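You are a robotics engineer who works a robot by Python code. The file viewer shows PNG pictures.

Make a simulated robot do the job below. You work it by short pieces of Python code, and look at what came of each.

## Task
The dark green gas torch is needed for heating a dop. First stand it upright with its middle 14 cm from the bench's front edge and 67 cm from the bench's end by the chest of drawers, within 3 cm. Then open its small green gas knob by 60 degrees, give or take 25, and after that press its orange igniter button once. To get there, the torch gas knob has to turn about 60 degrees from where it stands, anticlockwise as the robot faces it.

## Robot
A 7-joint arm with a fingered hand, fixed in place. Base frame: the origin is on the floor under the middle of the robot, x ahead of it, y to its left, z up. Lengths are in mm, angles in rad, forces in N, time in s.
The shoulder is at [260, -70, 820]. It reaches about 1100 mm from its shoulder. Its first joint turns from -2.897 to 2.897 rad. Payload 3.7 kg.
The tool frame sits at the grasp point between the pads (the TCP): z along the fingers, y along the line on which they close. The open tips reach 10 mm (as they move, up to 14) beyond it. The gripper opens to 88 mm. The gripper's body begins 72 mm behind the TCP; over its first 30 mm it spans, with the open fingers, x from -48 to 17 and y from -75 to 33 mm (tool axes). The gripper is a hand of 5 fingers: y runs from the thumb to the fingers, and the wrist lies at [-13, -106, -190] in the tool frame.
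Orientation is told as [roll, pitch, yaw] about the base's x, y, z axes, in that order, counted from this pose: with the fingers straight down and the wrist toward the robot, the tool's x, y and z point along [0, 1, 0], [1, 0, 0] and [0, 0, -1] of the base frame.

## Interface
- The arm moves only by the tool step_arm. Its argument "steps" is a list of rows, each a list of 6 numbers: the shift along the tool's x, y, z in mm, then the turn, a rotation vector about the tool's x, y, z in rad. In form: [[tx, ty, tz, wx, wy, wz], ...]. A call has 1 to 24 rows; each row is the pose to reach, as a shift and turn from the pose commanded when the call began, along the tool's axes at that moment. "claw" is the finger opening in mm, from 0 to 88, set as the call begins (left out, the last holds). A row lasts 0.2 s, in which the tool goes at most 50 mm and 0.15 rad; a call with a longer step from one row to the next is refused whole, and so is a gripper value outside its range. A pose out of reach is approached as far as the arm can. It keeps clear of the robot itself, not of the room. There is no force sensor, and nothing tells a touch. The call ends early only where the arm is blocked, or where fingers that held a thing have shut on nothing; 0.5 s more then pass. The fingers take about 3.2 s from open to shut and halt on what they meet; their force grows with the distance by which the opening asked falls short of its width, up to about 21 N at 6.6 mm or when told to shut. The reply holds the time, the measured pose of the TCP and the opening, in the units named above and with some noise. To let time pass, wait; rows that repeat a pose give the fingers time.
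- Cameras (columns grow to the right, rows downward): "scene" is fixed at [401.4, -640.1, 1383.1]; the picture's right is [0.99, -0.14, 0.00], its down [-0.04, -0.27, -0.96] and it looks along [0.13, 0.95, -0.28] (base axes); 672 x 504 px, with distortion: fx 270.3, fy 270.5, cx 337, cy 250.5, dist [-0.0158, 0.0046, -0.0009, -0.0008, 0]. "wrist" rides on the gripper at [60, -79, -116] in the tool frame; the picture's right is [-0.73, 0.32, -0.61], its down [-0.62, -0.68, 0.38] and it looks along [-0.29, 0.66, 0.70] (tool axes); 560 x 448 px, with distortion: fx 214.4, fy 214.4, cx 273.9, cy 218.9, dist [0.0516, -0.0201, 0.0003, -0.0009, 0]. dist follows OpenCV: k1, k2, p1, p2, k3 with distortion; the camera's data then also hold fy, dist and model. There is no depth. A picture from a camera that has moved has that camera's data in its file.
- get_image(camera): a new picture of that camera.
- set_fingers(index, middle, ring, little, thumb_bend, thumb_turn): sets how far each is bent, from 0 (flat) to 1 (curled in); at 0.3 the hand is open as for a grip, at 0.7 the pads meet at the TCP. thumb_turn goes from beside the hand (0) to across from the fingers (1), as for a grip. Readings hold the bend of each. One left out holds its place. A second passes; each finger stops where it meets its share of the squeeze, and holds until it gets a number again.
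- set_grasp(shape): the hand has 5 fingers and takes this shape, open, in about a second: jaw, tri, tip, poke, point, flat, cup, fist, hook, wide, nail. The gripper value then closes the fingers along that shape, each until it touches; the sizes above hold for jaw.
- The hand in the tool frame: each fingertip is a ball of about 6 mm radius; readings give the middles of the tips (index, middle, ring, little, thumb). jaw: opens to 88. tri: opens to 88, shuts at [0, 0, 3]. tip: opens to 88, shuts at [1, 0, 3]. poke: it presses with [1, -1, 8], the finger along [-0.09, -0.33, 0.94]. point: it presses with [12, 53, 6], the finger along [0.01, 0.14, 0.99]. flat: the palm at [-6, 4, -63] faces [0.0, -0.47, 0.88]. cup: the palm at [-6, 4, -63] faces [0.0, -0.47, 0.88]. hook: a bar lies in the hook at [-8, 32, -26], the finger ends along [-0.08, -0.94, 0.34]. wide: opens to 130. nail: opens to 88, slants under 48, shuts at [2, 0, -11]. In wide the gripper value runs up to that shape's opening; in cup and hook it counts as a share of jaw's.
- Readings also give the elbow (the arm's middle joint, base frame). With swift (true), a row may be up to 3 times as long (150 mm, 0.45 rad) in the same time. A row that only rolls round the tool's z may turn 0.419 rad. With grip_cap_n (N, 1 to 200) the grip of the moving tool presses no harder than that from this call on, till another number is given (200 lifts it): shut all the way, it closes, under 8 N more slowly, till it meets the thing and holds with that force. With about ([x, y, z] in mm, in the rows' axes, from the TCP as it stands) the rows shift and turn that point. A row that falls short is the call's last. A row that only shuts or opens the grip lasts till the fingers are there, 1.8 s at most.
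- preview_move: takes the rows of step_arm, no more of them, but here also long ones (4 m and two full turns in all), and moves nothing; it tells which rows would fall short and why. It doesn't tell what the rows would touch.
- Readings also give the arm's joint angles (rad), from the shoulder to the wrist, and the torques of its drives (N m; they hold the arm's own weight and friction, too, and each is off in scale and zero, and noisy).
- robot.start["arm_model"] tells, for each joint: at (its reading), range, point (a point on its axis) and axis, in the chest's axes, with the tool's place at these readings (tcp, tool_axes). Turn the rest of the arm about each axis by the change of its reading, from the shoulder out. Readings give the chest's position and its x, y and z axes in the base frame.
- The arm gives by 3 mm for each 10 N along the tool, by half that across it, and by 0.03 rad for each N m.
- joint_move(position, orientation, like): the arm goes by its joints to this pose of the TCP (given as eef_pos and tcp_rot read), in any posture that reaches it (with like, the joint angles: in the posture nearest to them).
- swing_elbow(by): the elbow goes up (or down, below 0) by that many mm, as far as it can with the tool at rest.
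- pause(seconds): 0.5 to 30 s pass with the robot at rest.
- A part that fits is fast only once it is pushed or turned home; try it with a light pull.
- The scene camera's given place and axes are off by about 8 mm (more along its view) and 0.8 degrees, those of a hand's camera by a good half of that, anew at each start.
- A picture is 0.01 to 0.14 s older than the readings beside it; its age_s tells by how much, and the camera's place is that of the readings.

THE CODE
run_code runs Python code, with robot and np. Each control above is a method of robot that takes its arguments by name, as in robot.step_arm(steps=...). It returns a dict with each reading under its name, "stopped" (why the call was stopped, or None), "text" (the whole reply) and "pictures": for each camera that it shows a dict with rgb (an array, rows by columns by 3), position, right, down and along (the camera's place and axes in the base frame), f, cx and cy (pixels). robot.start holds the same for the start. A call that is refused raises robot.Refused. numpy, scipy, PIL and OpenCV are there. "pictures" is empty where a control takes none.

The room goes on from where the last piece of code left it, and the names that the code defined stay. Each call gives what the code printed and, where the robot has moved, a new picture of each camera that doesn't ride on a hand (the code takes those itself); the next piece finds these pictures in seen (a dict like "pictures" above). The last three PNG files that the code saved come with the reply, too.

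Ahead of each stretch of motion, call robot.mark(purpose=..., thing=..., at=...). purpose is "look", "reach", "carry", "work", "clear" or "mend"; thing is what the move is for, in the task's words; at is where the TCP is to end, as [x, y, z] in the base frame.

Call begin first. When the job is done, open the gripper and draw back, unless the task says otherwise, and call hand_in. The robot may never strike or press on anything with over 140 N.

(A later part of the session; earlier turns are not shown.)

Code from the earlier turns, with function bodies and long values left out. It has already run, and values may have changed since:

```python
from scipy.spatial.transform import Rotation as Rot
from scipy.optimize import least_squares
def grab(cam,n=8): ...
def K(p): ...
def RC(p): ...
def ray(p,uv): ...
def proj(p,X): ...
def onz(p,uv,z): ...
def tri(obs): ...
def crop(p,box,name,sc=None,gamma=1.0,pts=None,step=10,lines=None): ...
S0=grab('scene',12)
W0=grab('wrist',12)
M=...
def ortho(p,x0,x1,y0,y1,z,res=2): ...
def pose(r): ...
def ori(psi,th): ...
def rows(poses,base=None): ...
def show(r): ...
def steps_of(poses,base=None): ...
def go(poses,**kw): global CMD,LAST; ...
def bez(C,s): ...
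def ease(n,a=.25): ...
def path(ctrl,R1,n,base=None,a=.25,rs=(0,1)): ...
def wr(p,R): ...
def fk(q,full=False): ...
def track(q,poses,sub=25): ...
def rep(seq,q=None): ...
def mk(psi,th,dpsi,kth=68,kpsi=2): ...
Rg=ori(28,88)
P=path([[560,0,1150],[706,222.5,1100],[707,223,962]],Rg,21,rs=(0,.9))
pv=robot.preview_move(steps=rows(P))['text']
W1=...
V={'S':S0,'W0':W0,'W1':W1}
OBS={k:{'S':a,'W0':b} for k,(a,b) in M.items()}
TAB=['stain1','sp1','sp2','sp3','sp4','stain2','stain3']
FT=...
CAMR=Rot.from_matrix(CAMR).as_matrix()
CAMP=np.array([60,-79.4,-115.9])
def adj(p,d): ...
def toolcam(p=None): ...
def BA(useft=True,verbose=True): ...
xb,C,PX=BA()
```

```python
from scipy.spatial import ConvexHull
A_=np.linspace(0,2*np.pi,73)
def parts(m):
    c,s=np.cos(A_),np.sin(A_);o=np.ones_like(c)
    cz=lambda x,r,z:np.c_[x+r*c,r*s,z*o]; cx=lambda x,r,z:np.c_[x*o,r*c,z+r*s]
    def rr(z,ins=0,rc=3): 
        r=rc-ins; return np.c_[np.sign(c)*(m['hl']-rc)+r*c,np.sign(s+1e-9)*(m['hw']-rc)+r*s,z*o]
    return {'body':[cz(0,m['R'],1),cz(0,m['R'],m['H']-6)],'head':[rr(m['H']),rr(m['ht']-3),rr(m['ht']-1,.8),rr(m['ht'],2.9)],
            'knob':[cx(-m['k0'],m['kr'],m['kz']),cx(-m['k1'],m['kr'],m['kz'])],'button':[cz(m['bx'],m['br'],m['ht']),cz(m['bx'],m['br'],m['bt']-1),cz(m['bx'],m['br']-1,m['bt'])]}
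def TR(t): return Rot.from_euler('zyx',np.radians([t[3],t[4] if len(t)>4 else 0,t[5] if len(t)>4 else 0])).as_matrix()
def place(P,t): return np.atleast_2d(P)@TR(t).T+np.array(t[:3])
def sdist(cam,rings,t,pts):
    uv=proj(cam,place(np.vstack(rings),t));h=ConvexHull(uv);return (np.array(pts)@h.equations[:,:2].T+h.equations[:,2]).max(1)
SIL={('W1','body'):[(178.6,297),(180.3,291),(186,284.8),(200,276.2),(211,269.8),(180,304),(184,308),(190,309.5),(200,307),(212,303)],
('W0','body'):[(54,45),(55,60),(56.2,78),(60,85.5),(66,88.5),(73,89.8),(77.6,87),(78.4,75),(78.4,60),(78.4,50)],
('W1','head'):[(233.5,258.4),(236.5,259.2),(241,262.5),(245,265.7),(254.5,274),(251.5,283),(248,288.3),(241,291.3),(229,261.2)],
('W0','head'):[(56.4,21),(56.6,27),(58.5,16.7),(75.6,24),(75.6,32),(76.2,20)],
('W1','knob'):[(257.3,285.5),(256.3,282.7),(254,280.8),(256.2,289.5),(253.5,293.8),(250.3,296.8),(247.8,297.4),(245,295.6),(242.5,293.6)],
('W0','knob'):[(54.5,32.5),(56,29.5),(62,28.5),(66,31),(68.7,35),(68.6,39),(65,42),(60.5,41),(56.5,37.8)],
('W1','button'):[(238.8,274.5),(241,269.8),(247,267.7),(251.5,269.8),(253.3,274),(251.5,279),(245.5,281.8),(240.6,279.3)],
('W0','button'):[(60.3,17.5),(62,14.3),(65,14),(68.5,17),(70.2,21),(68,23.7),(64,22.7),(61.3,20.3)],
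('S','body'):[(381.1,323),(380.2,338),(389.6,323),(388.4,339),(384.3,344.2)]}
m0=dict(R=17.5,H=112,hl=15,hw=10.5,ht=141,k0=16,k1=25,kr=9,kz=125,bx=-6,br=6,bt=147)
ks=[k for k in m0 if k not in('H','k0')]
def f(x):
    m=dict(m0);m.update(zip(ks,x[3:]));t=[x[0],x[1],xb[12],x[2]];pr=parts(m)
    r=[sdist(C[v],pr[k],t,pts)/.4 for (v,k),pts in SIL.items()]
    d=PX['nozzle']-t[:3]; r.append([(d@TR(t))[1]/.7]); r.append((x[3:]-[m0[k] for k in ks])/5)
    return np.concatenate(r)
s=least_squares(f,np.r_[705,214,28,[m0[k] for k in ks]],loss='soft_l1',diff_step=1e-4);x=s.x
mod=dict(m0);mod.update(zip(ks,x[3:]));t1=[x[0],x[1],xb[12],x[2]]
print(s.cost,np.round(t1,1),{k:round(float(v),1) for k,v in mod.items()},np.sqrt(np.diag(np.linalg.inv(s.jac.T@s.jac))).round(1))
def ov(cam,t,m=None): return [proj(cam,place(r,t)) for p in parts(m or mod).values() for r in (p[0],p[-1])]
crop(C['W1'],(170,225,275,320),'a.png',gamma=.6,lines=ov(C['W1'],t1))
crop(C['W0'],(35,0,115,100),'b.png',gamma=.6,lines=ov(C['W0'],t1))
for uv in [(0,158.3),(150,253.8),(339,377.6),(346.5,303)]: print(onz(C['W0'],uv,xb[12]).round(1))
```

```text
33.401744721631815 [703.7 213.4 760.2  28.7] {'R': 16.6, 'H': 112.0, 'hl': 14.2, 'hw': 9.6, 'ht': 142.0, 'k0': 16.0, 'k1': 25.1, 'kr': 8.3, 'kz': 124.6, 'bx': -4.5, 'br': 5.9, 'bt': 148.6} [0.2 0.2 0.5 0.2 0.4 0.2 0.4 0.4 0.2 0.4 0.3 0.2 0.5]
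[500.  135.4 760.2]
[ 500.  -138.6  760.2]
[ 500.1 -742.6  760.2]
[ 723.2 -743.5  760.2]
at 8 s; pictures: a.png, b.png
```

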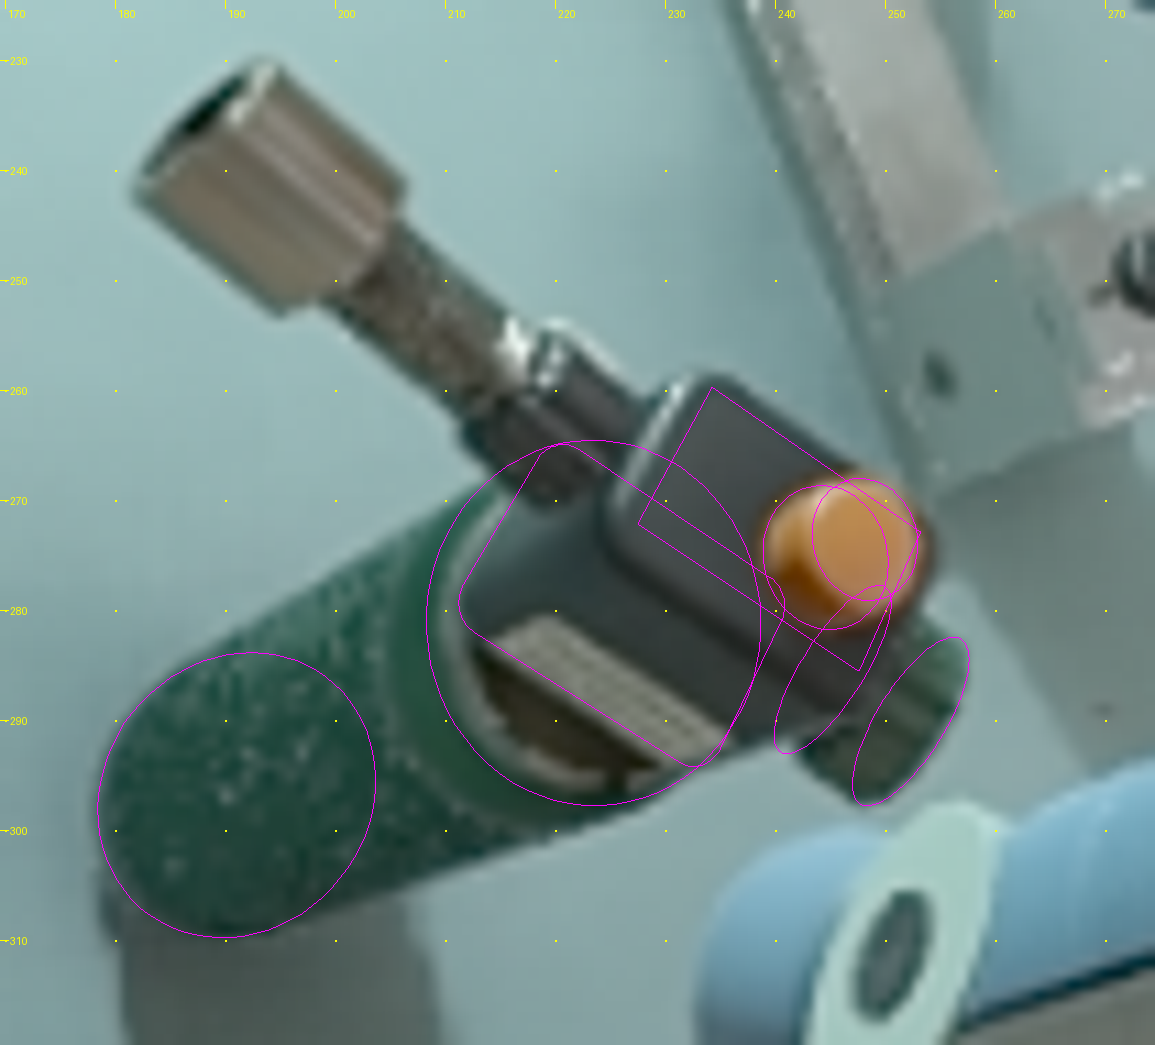

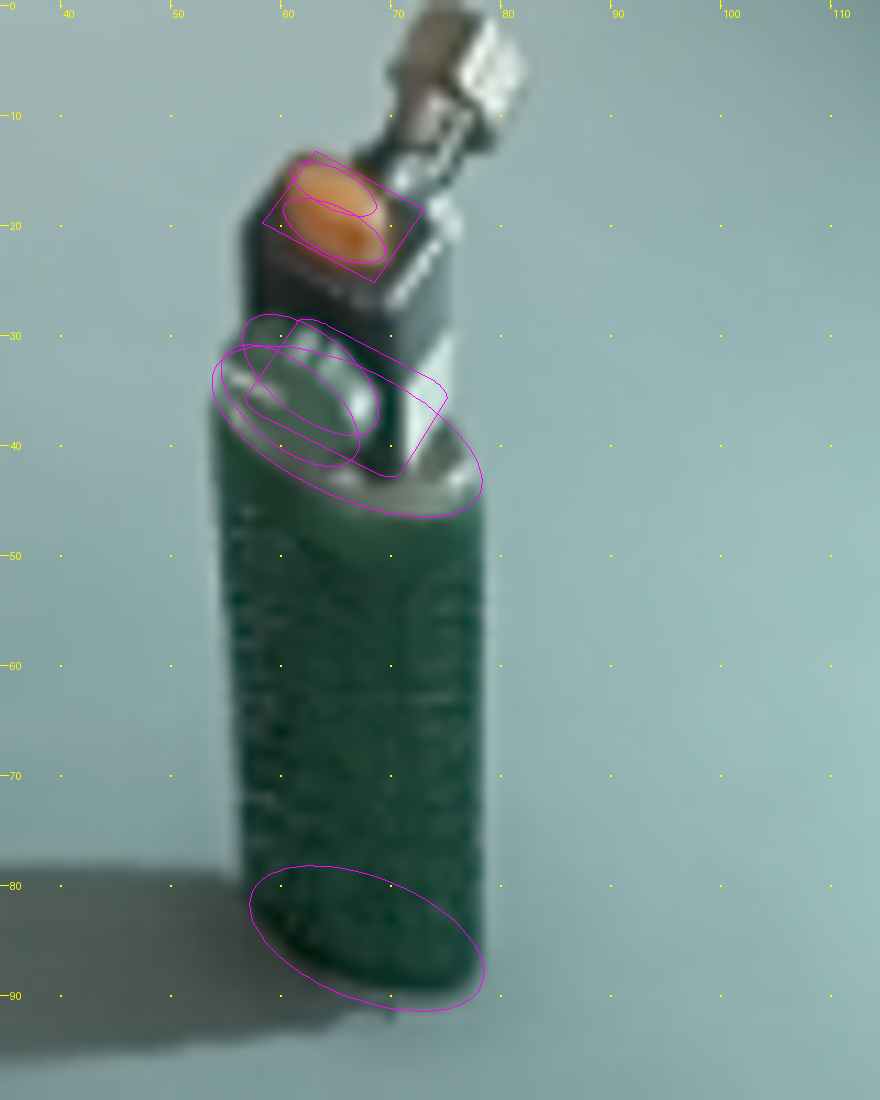

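```python
def campose(W):
    R=Rot.from_matrix(RC(W)).as_matrix()@CAMR.T; return W['position']-R@CAMP,R
def meas(W):
    a,b=pose(W['r']),campose(W); return (a[0]+b[0])/2,Rot.from_matrix([a[1],b[1]]).mean().as_matrix()
def look(name,r):
    W=grab('wrist');W['r']=r;globals()[name]=W;C[name]=adj(W,xb[6:12]);return C[name]
CMD=list(meas(W1));print(CMD[0])
Rg=ori(28.7,90);G=np.array([703.7,213.4,888.5])
P=path([G+[0,0,45],G+[0,0,25],G],Rg,8,a=.35,rs=(0,.6))
print(steps_of(P).max(0))
robot.mark(purpose='reach',thing='dark green gas torch',at=G.tolist())
r=go(P,claw=38);show(r)
c=look('W2',r)
p,R=meas(W2)
crop(c,(170,190,330,340),'a.png',gamma=.6,lines=ov(c,t1),pts=proj(c,np.array(r['fingertips'])@R.T+p))
crop(c,(170,190,330,340),'b.png',gamma=.6)
```

```text
[705.00229404 224.85340208 963.98832194]
[1.43858754e+01 1.10756097e-02]
err [ 0.  -1.2 -2.1] [ 0.21 -0.15 -0.06]
stopped None
time_s 9.6
eef_pos [703.7, 212.2, 886.4]
tcp_rot [0.004, 0.002, -1.071]
width 37.5
shape tri
bend [0.52, 0.53, 0.95, 0.96, 0.54, 1.0]
fingertips [[7.0, 24.6, 3.8], [-7.3, 24.8, 2.6], [-19.8, -6.0, -45.8], [-30.8, -7.7, -51.5], [-0.6, -25.7, 2.4]]
joint angles [-0.326, 0.284, 0.529, 1.878, -0.763, 1.361, 2.227]
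joint torques [-0.48, -14.84, 0.39, -8.98, -0.17, 0.27, -0.14]
elbow [406.9, 1.0, 1257.1]
at 10 s; pictures: scene, a.png, b.png
```

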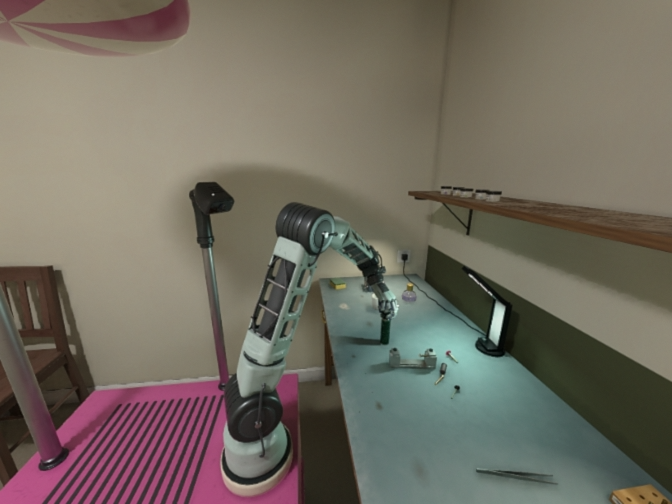

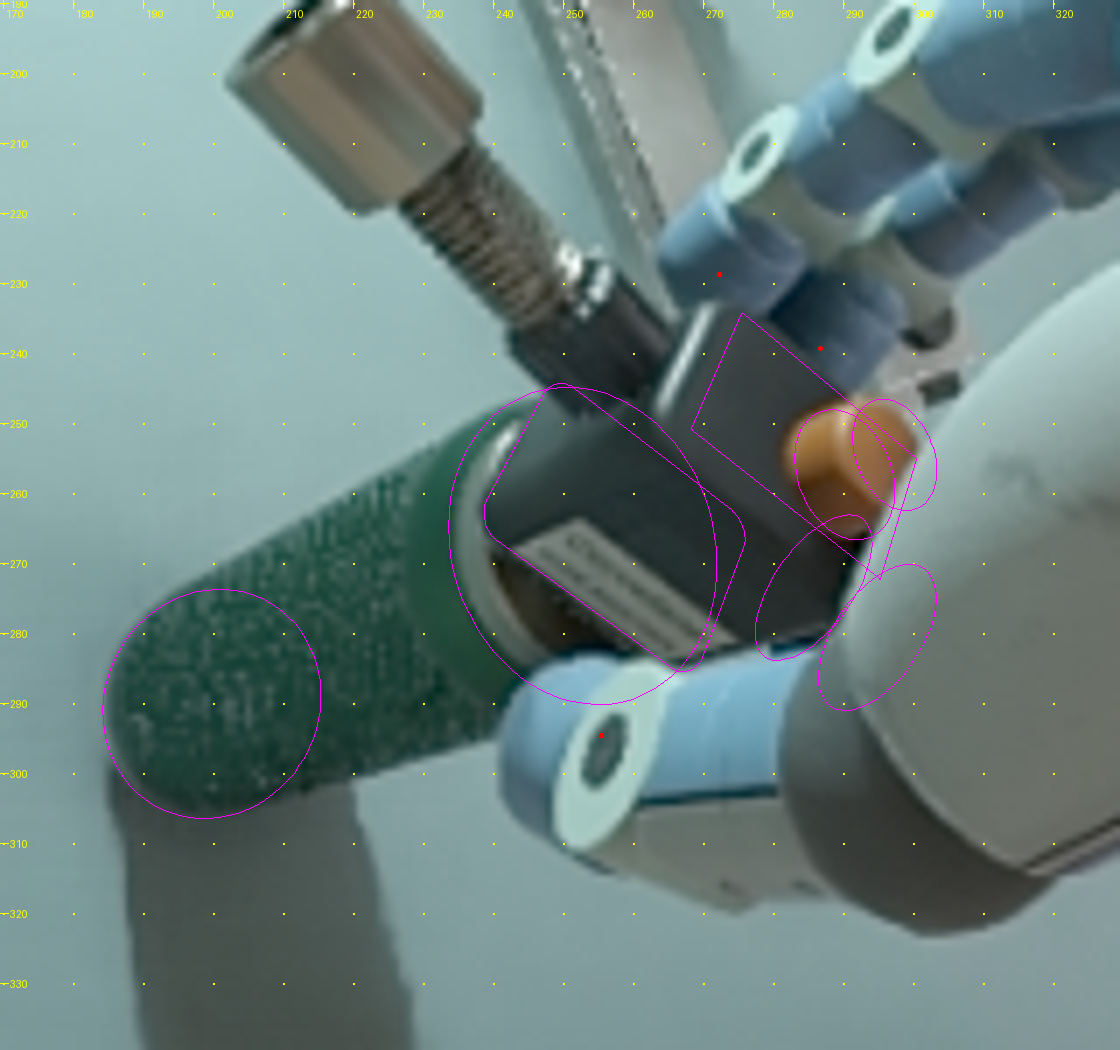

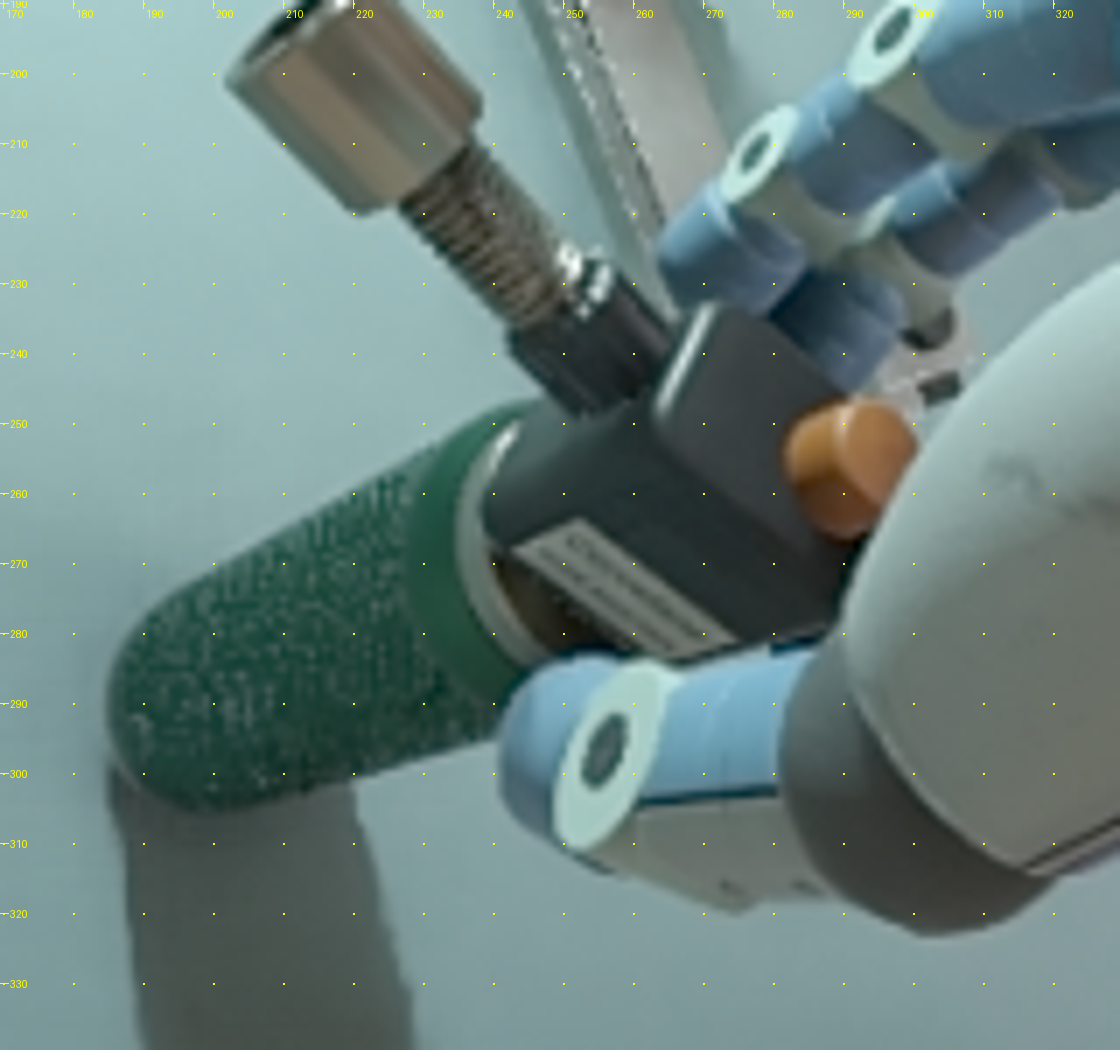

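```python
crop(W2,(170,100,340,260),'a.png',gamma=.8,pts=proj(C['W2'],np.array(list(PX.values()))))
crop(W2,(200,290,340,400),'b.png',gamma=.8,pts=proj(C['W2'],np.array(list(PX.values()))))
print({k:proj(C['W2'],v).round(1) for k,v in PX.items()}); print(campose(W2)[0],pose(W2['r'])[0],campose(W1)[0],pose(W1['r'])[0])
```

```text
{'stain1': array([[293.7, 359.9]]), 'sp1': array([[318.8, 360. ]]), 'sp2': array([[318.8, 301.7]]), 'sp3': array([[339.9, 275.7]]), 'sp4': array([[366.4, 284. ]]), 'stain2': array([[348.9, 261. ]]), 'stain3': array([[367.5, 216.7]]), 'pink': array([[199.6, 122.6]]), 'pinktip': array([[219. , 122.4]]), 'black': array([[281.5, 151.2]]), 'blacktip': array([[297. , 166.2]]), 'brasstip': array([[285.9, 179.7]]), 'scr1': array([[301.8, 235.1]]), 'scr2': array([[268.1, 155.2]]), 'tw': array([[347.8, 173.7]]), 'button': array([[293.5, 256. ]]), 'nozzle': array([[220.5, 201.5]])}
[703.74614473 212.16138608 886.14018942] [703.7 212.2 886.4] [704.60458808 224.90680416 964.27664387] [705.4 224.8 963.7]
at 10 s; pictures: a.png, b.png
```

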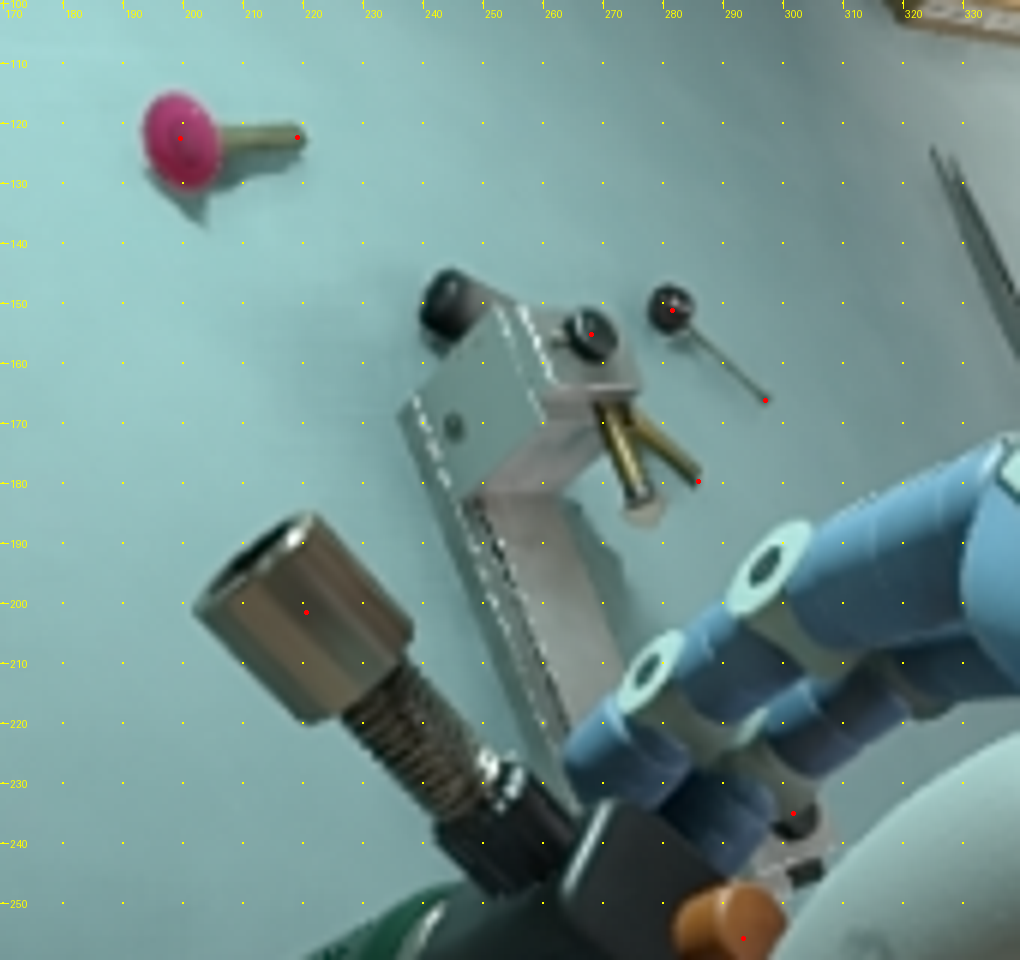

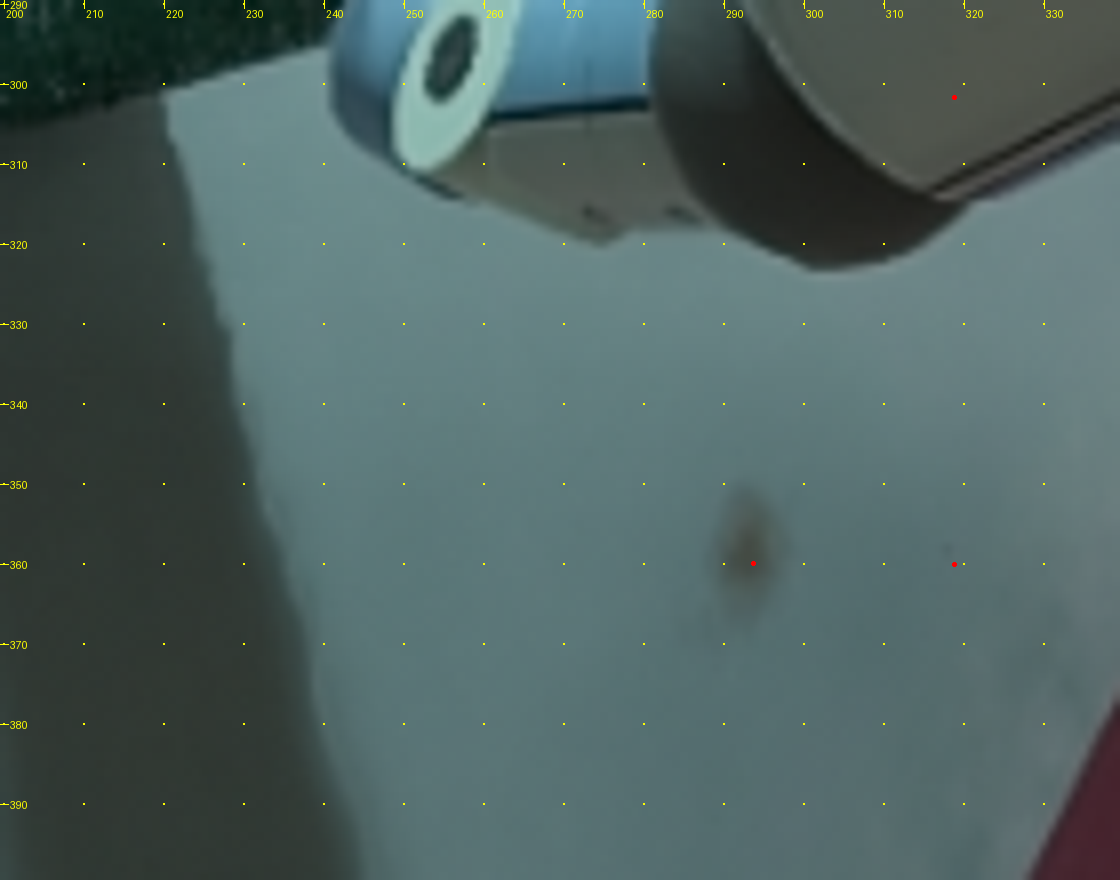

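```python
V['W2']=W2
for k,uv in {'stain1':(292.7,358.8),'sp1':(317.8,358),'pink':(199.7,123.2),'pinktip':(219.5,122.4),'black':(281.3,151),'blacktip':(297,166),'brasstip':(285.6,179.2),'scr2':(268,155.4),'button':(291.5,256.3),'nozzle':(220.1,202.2)}.items(): OBS[k]['W2']=uv
SIL[('W2','body')]=[(184.7,289.5),(186.5,282),(192,275.7),(200,270.8),(220,258.8),(234,250.3),(186.5,297.5),(192,303.3),(200,305.3),(210,303.3),(230,298)]
SIL[('W2','head')]=[(272,232.5),(276,233.2),(280,236.3),(285,240.7),(289,244.2),(266.5,237),(279,280.6),(276,281.5)]
SIL[('W2','button')]=[(281.6,254.5),(283.5,249.7),(288,247.8),(293,246.5),(298,249),(300.3,253.5),(283.5,262),(289,266.3),(293.5,265)]
FT.append(('W2',[7,24.6,3.8],(272.6,227.8)))
def parts(m):
    c,s=np.cos(A_),np.sin(A_);o=np.ones_like(c)
    cz=lambda x,r,z:np.c_[x+r*c,r*s,z*o]; cx=lambda x,r,z:np.c_[x*o,r*c,z+r*s]
    def rr(z,ins=0,rc=3): 
        r=rc-ins; return np.c_[np.sign(c)*(m['hl']-rc)+r*c,np.sign(s+1e-9)*(m['hw']-rc)+r*s,z*o]
    return {'body':[cz(0,m['R']-m['fil'],0),cz(0,m['R']-.3*m['fil'],.3*m['fil']),cz(0,m['R'],m['fil']),cz(0,m['R'],m['H']-6)],'head':[rr(m['H']),rr(m['ht']-3),rr(m['ht']-1,.8),rr(m['ht'],2.9)],
            'knob':[cx(-m['k0'],m['kr'],m['kz']),cx(-m['k1']+1,m['kr'],m['kz']),cx(-m['k1'],m['kr']-1,m['kz'])],'button':[cz(m['bx'],m['br'],m['ht']),cz(m['bx'],m['br'],m['bt']-1),cz(m['bx'],m['br']-1,m['bt'])]}
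mod['fil']=3; m0['fil']=3
def BA2():
    names=list(OBS); ws=[v for v in V if v!='S']; ks=[k for k in m0 if k not in('H',)]
    X0=np.array([tri([(V[v],uv) for v,uv in OBS[k].items()])[0] for k in names]); n0=13+6*len(ws); n1=n0+3+len(ks)
    def un(x):
        cams={'S':adj(V['S'],x[:6])}
        for i,v in enumerate(ws): cams[v]=adj(V[v],x[6:12]+x[13+6*i:19+6*i])
        m=dict(m0);m.update(zip(ks,x[n0+3:n1]))
        return cams,x[n1:].reshape(-1,3),m,[x[n0],x[n0+1],x[12],x[n0+2]]
    def f(dx):
        x=x0+dx*sc
        cams,X,m,t=un(x); r=[x[:3]/[5,5,8],x[3:6]/.008,x[6:9]/3,x[9:12]/.005]
        for i in range(len(ws)): r+=[x[13+6*i:16+6*i]/.4,x[16+6*i:19+6*i]/.0015]
        for k,P_ in zip(names,X):
            for v,uv in OBS[k].items(): r.append((proj(cams[v],P_)[0]-uv)/(1. if k in('stain3','tw','nozzle','brasstip','pinktip','stain2') else .4))
            if k in TAB: r.append([(P_[2]-x[12])/.3])
            if k=='nozzle': r.append([((P_-t[:3])@TR(t))[1]/.2])
        for v,P_,uv in FT: r.append((proj(adj(toolcam(),x[6:12]),P_)[0]-uv)/.8)
        pr=parts(m); r+=[sdist(cams[v],pr[k],t,pts)/.5 for (v,k),pts in SIL.items()]
        r.append((x[n0+3:n1]-[m0[k] for k in ks])/4)
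        return np.concatenate(r)
    x0=np.r_[xb[:13],np.zeros(6*len(ws)),t1[0],t1[1],t1[3],[mod[k] for k in ks],X0.ravel()]
    sc=np.ones(len(x0))
    for i in [3,9]+[16+6*j for j in range(len(ws))]: sc[i:i+3]=.003
    def jac(dx):
        f0=f(dx);return np.array([(f(dx+.02*e)-f0)/.02 for e in np.eye(len(dx))]).T
    s=least_squares(f,np.zeros(len(x0)),jac,loss='soft_l1',f_scale=2,max_nfev=10,method='trf',x_scale=10);x=x0+s.x*sc;cams,X,m,t=un(x)
    sd=np.sqrt(np.diag(np.linalg.inv(s.jac.T@s.jac)))*sc
    print('cost',s.cost,'wrist',x[6:9].round(1),sd[6:9].round(1),np.degrees(x[9:12]).round(2),'z',x[12].round(1),sd[12].round(1))
    print(np.round(t,1),sd[n0:n0+3].round(1),{k:(round(float(m[k]),1),round(float(e),1)) for k,e in zip(ks,sd[n0+3:n1])})
    print(x[13:n0].reshape(-1,6).round(4))
    return x,cams,dict(zip(names,X)),m,t
import time;t_=time.time()
xb,C,PX,mod,t1=BA2();print(time.time()-t_)
p,R=meas(W2);print('head centre in tool',R.T@(place([0,0,124],t1)[0]-p))
crop(C['W2'],(170,190,330,340),'a.png',gamma=.6,lines=ov(C['W2'],t1))
crop(C['W1'],(170,225,275,320),'b.png',gamma=.6,lines=ov(C['W1'],t1))
crop(C['W0'],(35,0,115,100),'c.png',gamma=.6,lines=ov(C['W0'],t1))
for uv in [(0,158.3),(150,253.8),(339,377.6),(346.5,303)]: print(onz(C['W0'],uv,xb[12]).round(1))
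```

```text
cost 54.91099167152133 wrist [-0.4  0.1 -0.3] [0.5 0.5 2.1] [-0.21  0.27 -0.16] z 761.2 1.2
[703.5 216.8 761.2  28.8] [0.5 1.5 0.5] {'R': (17.2, 0.2), 'hl': (13.4, 0.3), 'hw': (9.9, 0.2), 'ht': (142.6, 0.8), 'k0': (15.3, 1.0), 'k1': (25.6, 0.4), 'kr': (8.3, 0.2), 'kz': (124.6, 0.8), 'bx': (-4.2, 0.2), 'br': (5.9, 0.2), 'bt': (148.5, 0.8), 'fil': (5.0, 1.2)}
[[-1.303e-01 -4.480e-01  2.330e-02  3.300e-03  1.000e-04  6.000e-04]
 [-7.849e-01  1.070e-02  3.231e-01 -6.000e-04  1.000e-04 -1.000e-04]
 [ 2.099e-01  1.304e-01 -5.245e-01 -1.500e-03 -6.000e-04 -1.000e-03]]
4.566798448562622
head centre in tool [ 1.96814357 -4.1317284   1.06738536]
[498.6 138.  761.2]
[ 498.5 -136.8  761.2]
[ 498.3 -744.5  761.2]
[ 722.9 -746.   761.2]
at 10 s; pictures: a.png, b.png, c.png
```

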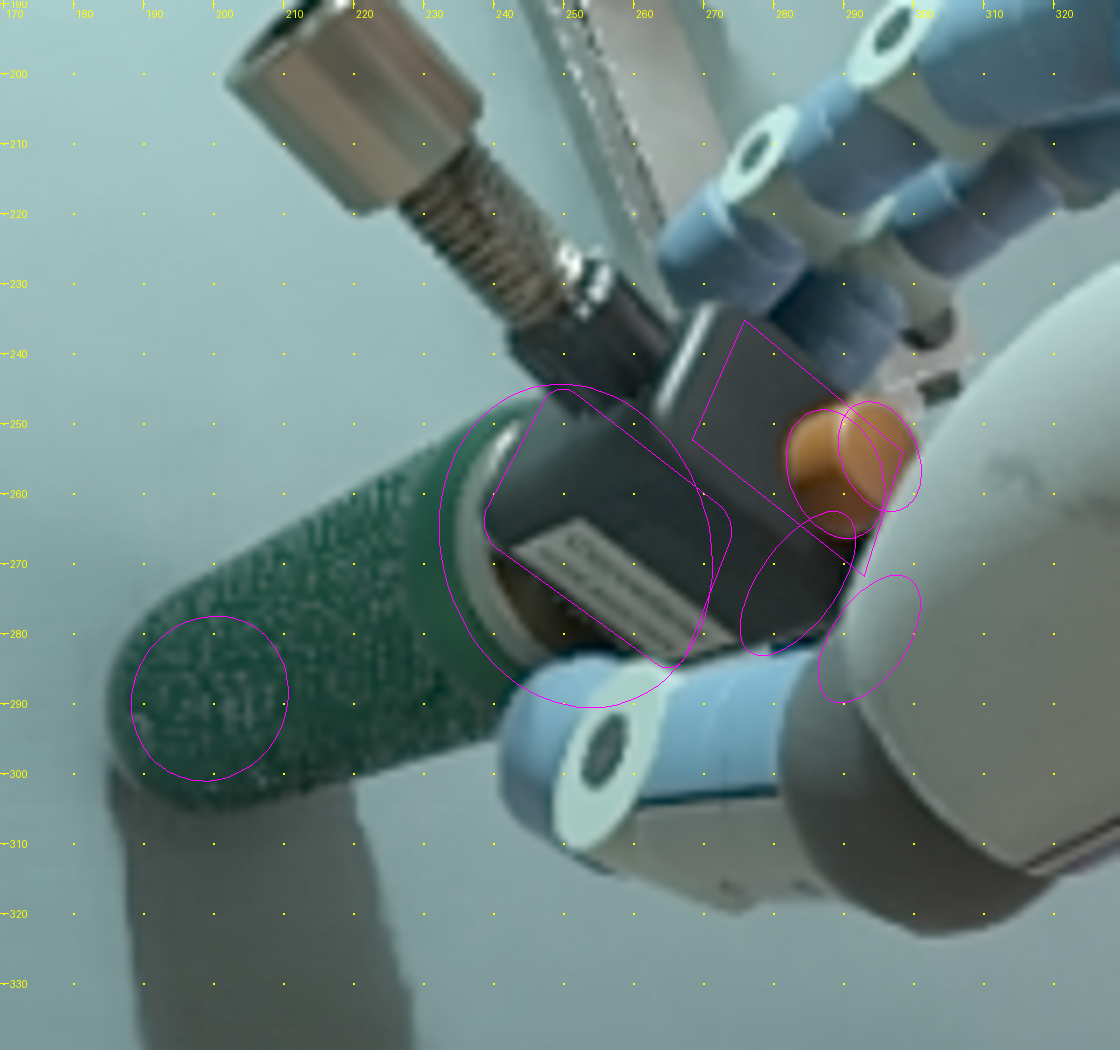

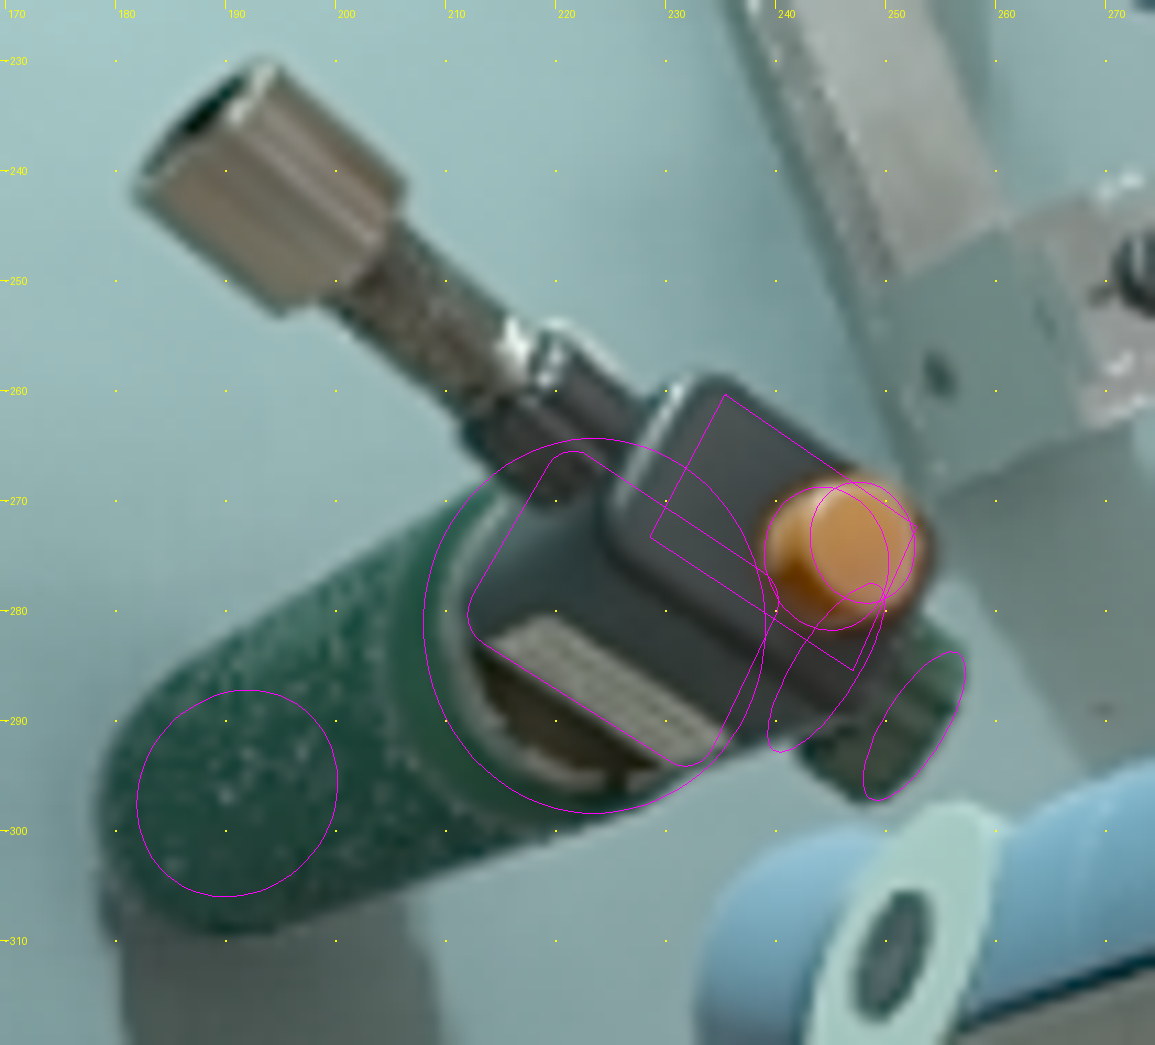

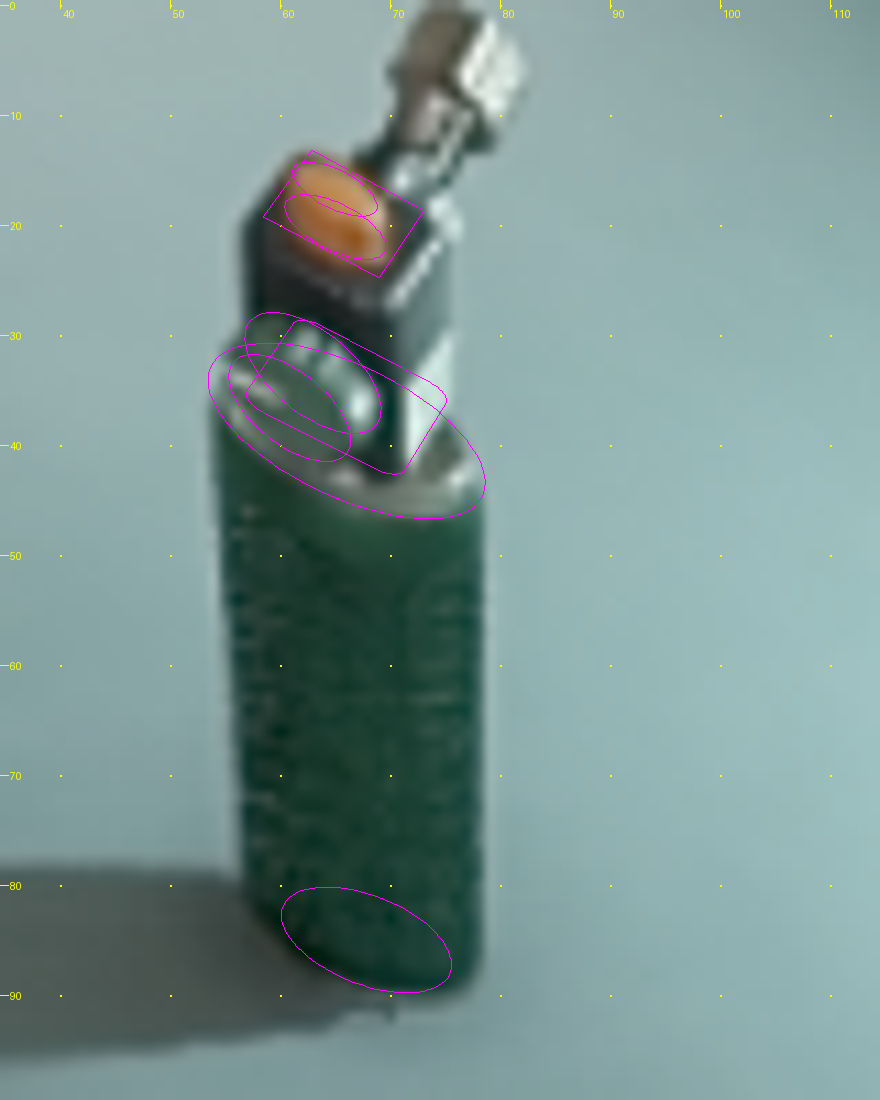

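```python
G2=CMD[0]+CMD[1]@[1.6,-2.8,-1.0]
robot.mark(purpose='reach',thing='dark green gas torch',at=G2.tolist())
r=go([(G2,Rg)]*5,claw=0,grip_cap_n=12);show(r)
c=look('W3',r)
p,R=meas(W3)
crop(c,(170,180,330,330),'a.png',gamma=.6,lines=ov(c,t1),pts=proj(c,np.array(r['fingertips'])@R.T+p))
crop(c,(170,180,330,330),'b.png',gamma=.6)
```

```text
err [ 0.7 -1.8 -2.1] [ 0.21 -0.15 -0.06]
stopped None
time_s 11.1
eef_pos [704.5, 214.8, 887.4]
tcp_rot [0.004, 0.002, -1.071]
width 15.2
shape tri
bend [0.64, 0.64, 0.97, 0.98, 0.62, 1.0]
fingertips [[6.3, 12.6, 4.1], [-7.0, 13.0, 2.9], [-21.0, -6.1, -49.1], [-30.2, -7.0, -54.0], [0.4, -14.5, 1.8]]
joint angles [-0.332, 0.29, 0.531, 1.869, -0.763, 1.368, 2.231]
joint torques [-0.9, -15.21, 0.2, -9.54, -0.3, 0.28, -0.07]
elbow [412.3, 8.4, 1259.9]
at 11 s; pictures: scene, a.png, b.png
```

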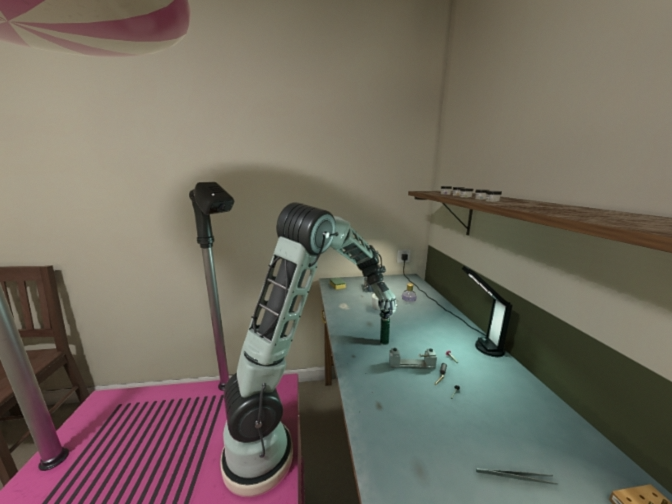

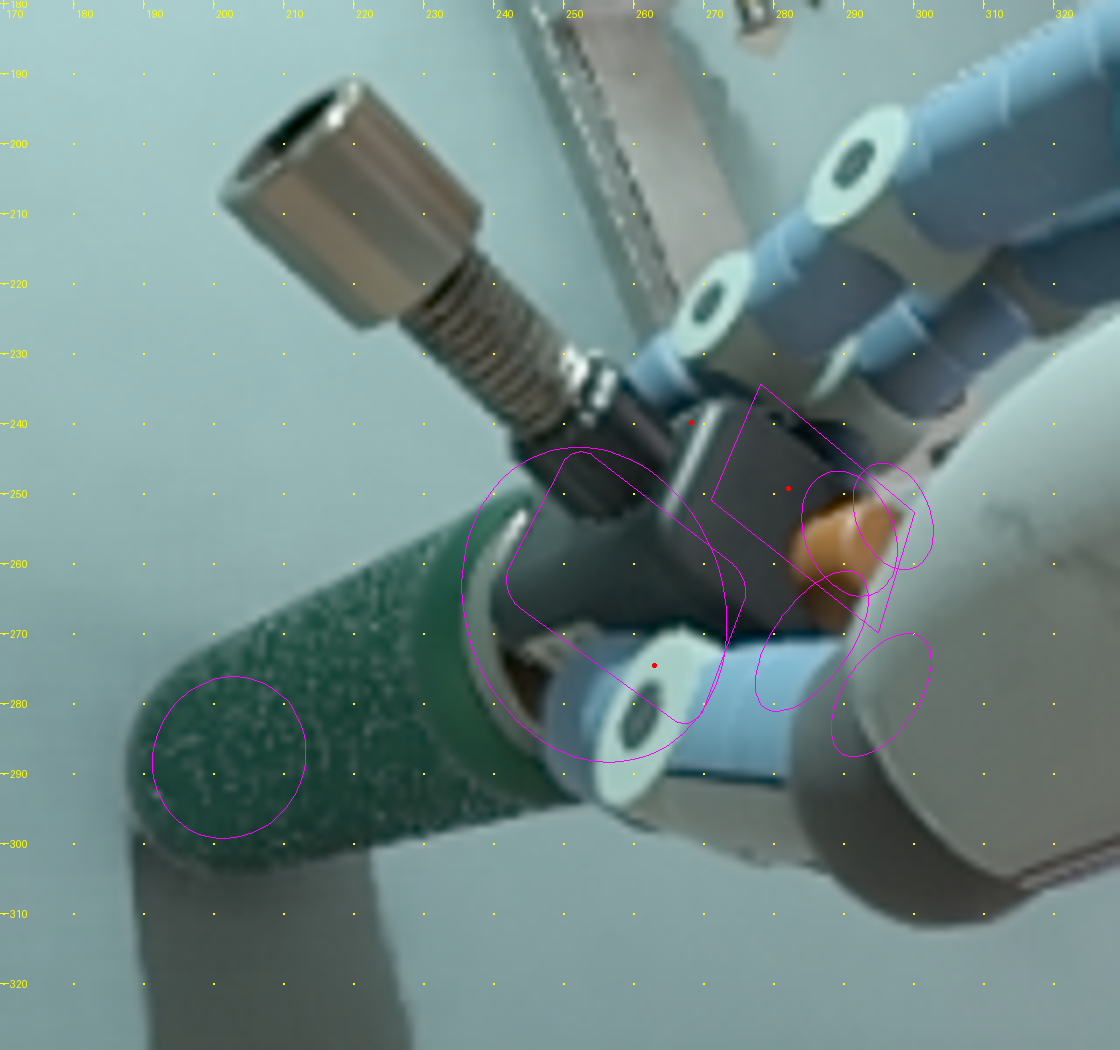

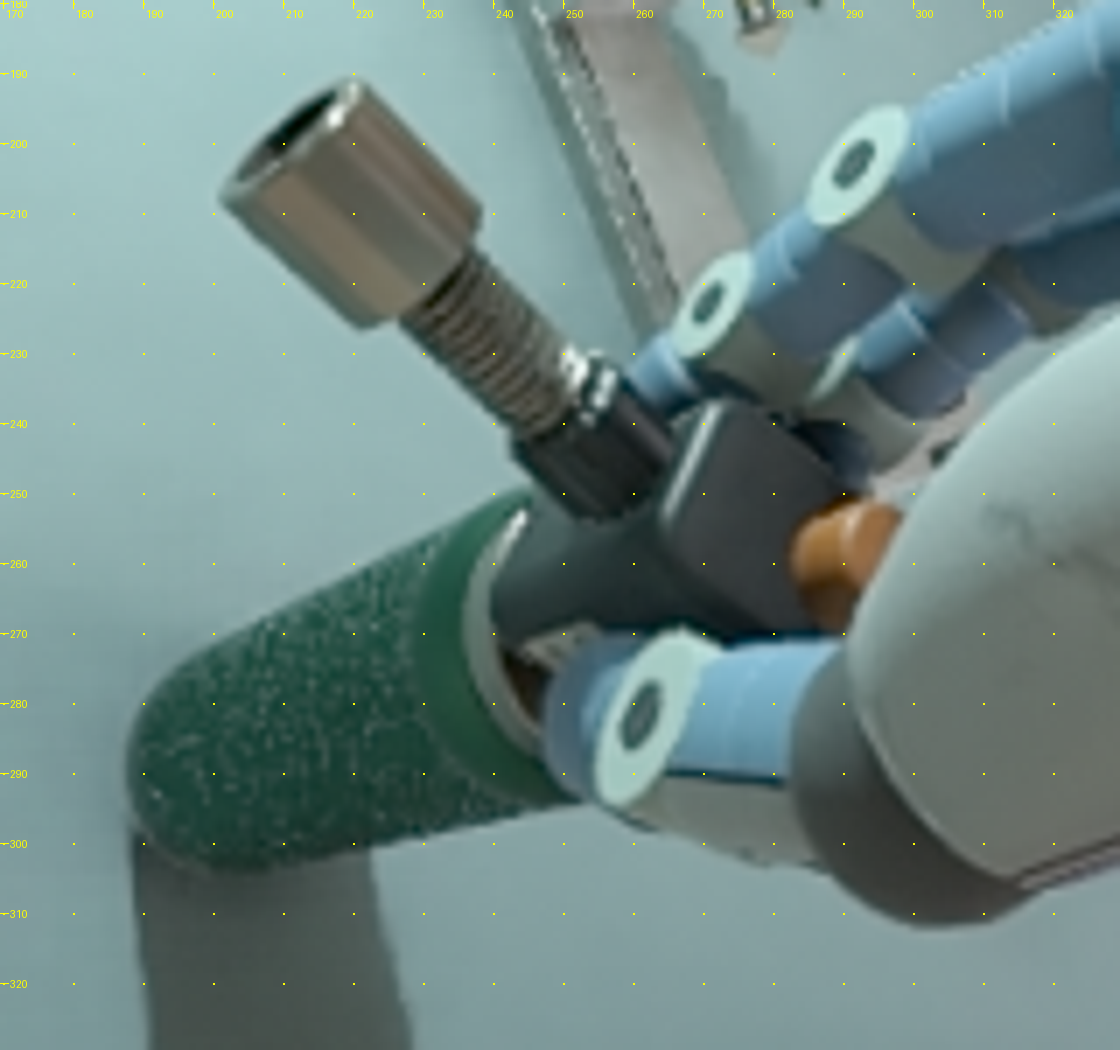

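```python
_parts=parts
def parts(m):
    d=_parts(m); c,s=np.cos(A_),np.sin(A_); e=np.radians(m['ne']); ax=np.array([np.cos(e),0,np.sin(e)]); n=np.array([-np.sin(e),0,np.cos(e)])
    ring=lambda l:np.array([m['nx'],0,m['nz']])+l*ax+m['nr']*(np.outer(c,[0,1,0])+np.outer(s,n))
    d['noz']=[ring(-m['nl']),ring(m['nl'])]; return d
for m_ in (m0,mod): m_.update(ne=15,nx=50,nz=141,nr=7,nl=7.5)
V['W3']=W3
SIL[('W3','body')]=[(187.7,288),(189.5,281),(196,274.2),(210,266),(230,256.5),(240,251),(190,297.5),(197,302.7),(204,304.2),(215,302.2),(235,297.3),(248,294.8)]
SIL[('W3','head')]=[(273,236.4),(277,237.2),(281,240.3),(286,245),(290,248.8)]
SIL[('W3','button')]=[(282.6,259),(284,254.6),(288,252.3),(294,250.8),(284.6,266.5)]
SIL[('W3','noz')]=[(201,208),(205,202),(211,195.8),(219.5,190.8),(227,197),(234,204.7),(238.3,210),(235,215.3),(222,226.6),(214,221),(207,214.3)]
SIL[('W2','noz')]=[(201.6,200.7),(206,195),(212,189.3),(220.5,184.8),(228,191.5),(234,198.5),(238.3,204.2),(235.5,209.5),(221.5,220),(214,213.5),(207,206.5)]
SIL[('W1','noz')]=[(181.4,241.8),(184,237.7),(188.5,233),(193.5,229.9),(198,233.2),(203,237.6),(206.4,241.3),(195,253),(190,249),(185,245)]
SIL[('W0','noz')]=[(69.8,6.5),(71.3,2.7),(75,0.3),(80,2),(82,5.5),(80.5,10.5),(78,13.2)]
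LAB={'l1':{'W1':(213.2,283.2),'W2':(242.7,268)},'l2':{'W1':(219.7,280.2),'W2':(252.2,263.4)}}
for k,v in LAB.items(): OBS[k]=v
OBS.pop('nozzle');OBS.pop('button')
from scipy.ndimage import map_coordinates
def BA3(extra):
    names=list(OBS); ws=[v for v in V if v!='S']; ks=[k for k in m0 if k not in('H',)]
    X0=np.array([tri([(V[v],uv) for v,uv in OBS[k].items()])[0] for k in names]); n0=13+6*len(ws); n1=n0+3+len(ks); n2=n1+6
    p3,R3=meas(W3)
    def un(x):
        cams={'S':adj(V['S'],x[:6])}
        for i,v in enumerate(ws): cams[v]=adj(V[v],x[6:12]+x[13+6*i:19+6*i])
        m=dict(m0);m.update(zip(ks,x[n0+3:n1]))
        return cams,x[n2:].reshape(-1,3),m,[x[n0],x[n0+1],x[12],x[n0+2]],x[n1:n2]
    def f(dx):
        x=x0+dx*sc
        cams,X,m,t,t3=un(x); r=[x[:3]/[5,5,8],x[3:6]/.008,x[6:9]/[3,3,6],x[9:12]/.005]
        for i in range(len(ws)): r+=[x[13+6*i:16+6*i]/.4,x[16+6*i:19+6*i]/.0015]
        for k,P_ in zip(names,X):
            for v,uv in OBS[k].items(): r.append((proj(cams[v],P_)[0]-uv)/(1. if k in('stain3','tw','nozzle','brasstip','pinktip','stain2') else .4))
            if k in TAB: r.append([(P_[2]-x[12])/.3])
            if k in LAB: r.append([(((P_-t[:3])@TR(t))[1]-m['hw']-.2)/.2])
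        for v,P_,uv in FT: r.append((proj(adj(toolcam(),x[6:12]),P_)[0]-uv)/.8)
        pr=parts(m); r+=[sdist(cams[v],pr[k],t3 if v=='W3' else t,pts)/(.9 if v=='W0' else .5) for (v,k),pts in SIL.items()]
        r.append((x[n0+3:n1]-[m0[k] for k in ks])/4)
        r.append([(place(np.vstack(pr['body']),t3)[:,2].min()-x[12])/.5])
        if extra: r.append([((R3.T@(place([0,0,123],t3)[0]-p3))[1]+.4)/.4])
        return np.concatenate(r)
    x0=np.r_[xb[:13],np.zeros(6*len(ws)),t1[0],t1[1],t1[3],[mod[k] for k in ks],t1,0,0,X0.ravel()]
    sc=np.ones(len(x0))
    for i in [3,9]+[16+6*j for j in range(len(ws))]: sc[i:i+3]=.003
    def jac(dx):
        f0=f(dx);return np.array([(f(dx+.02*e)-f0)/.02 for e in np.eye(len(dx))]).T
    s=least_squares(f,np.zeros(len(x0)),jac,loss='soft_l1',f_scale=2,max_nfev=12,method='trf',x_scale=10);x=x0+s.x*sc;cams,X,m,t,t3=un(x)
    sd=np.sqrt(np.diag(np.linalg.inv(s.jac.T@s.jac)))*sc
    print('cost',s.cost,'wrist',x[6:9].round(1),sd[6:9].round(1),np.degrees(x[9:12]).round(2),'z',x[12].round(1),sd[12].round(1))
    print(np.round(t,1),sd[n0:n0+3].round(1),{k:(round(float(m[k]),1),round(float(e),1)) for k,e in zip(ks,sd[n0+3:n1])})
    print('t3',t3.round(1),sd[n1:n2].round(1),'head in tool',R3.T@(place([0,0,123],t3)[0]-p3))
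    return x,cams,dict(zip(names,X)),m,t,t3
BA3(False)
xb,C,PX,mod,t1,t3=BA3(True)
crop(C['W3'],(170,180,330,330),'a.png',gamma=.6,lines=ov(C['W3'],t3))
crop(C['W1'],(170,225,275,320),'b.png',gamma=.6,lines=ov(C['W1'],t1))
crop(C['W0'],(35,0,115,100),'c.png',gamma=.6,lines=ov(C['W0'],t1))
for uv in [(0,158.3),(150,253.8),(339,377.6),(346.5,303)]: print(onz(C['W0'],uv,xb[12]).round(1))
```

```text
cost 45.107140954938416 wrist [-0.1  0.8  5. ] [0.6 0.5 2.5] [-0.07  0.37 -0.44] z 758.7 1.3
[703.1 211.5 758.7  28.3] [0.5 1.8 0.4] {'R': (17.1, 0.1), 'hl': (13.5, 0.2), 'hw': (9.9, 0.2), 'ht': (141.1, 0.8), 'k0': (15.4, 1.6), 'k1': (25.4, 0.4), 'kr': (8.2, 0.2), 'kz': (124.0, 0.9), 'bx': (-4.1, 0.2), 'br': (5.9, 0.1), 'bt': (147.1, 0.8), 'fil': (3.3, 1.2), 'ne': (12.9, 1.5), 'nx': (50.7, 0.3), 'nz': (139.6, 0.9), 'nr': (7.2, 0.1), 'nl': (7.1, 0.1)}
t3 [702.7 212.5 759.3  29.7  -0.8  -1.5] [0.7 1.9 1.4 0.5 0.2 0.2] head in tool [-2.69738511 -1.68328088  5.4637754 ]
cost 46.105766585261264 wrist [0.1 0.8 7.4] [0.5 0.5 1.2] [-0.07  0.34 -0.49] z 757.7 0.9
[703.2 209.9 757.7  28.3] [0.5 0.8 0.4] {'R': (17.1, 0.1), 'hl': (13.4, 0.2), 'hw': (9.9, 0.2), 'ht': (140.8, 0.7), 'k0': (15.3, 1.6), 'k1': (25.3, 0.4), 'kr': (8.2, 0.2), 'kz': (123.7, 0.8), 'bx': (-4.0, 0.2), 'br': (5.9, 0.1), 'bt': (146.7, 0.8), 'fil': (3.0, 1.2), 'ne': (12.9, 1.5), 'nx': (50.6, 0.3), 'nz': (139.2, 0.8), 'nr': (7.2, 0.1), 'nl': (7.1, 0.1)}
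t3 [702.7 210.6 758.3  29.7  -0.8  -1.5] [0.7 0.7 0.9 0.5 0.2 0.2] head in tool [-3.48212716e+00  2.71723040e-04  6.48184070e+00]
[500.1 130.7 757.7]
[ 501.4 -142.1  757.7]
[ 504.5 -751.2  757.7]
[ 729.3 -751.5  757.7]
at 11 s; pictures: a.png, b.png, c.png
```

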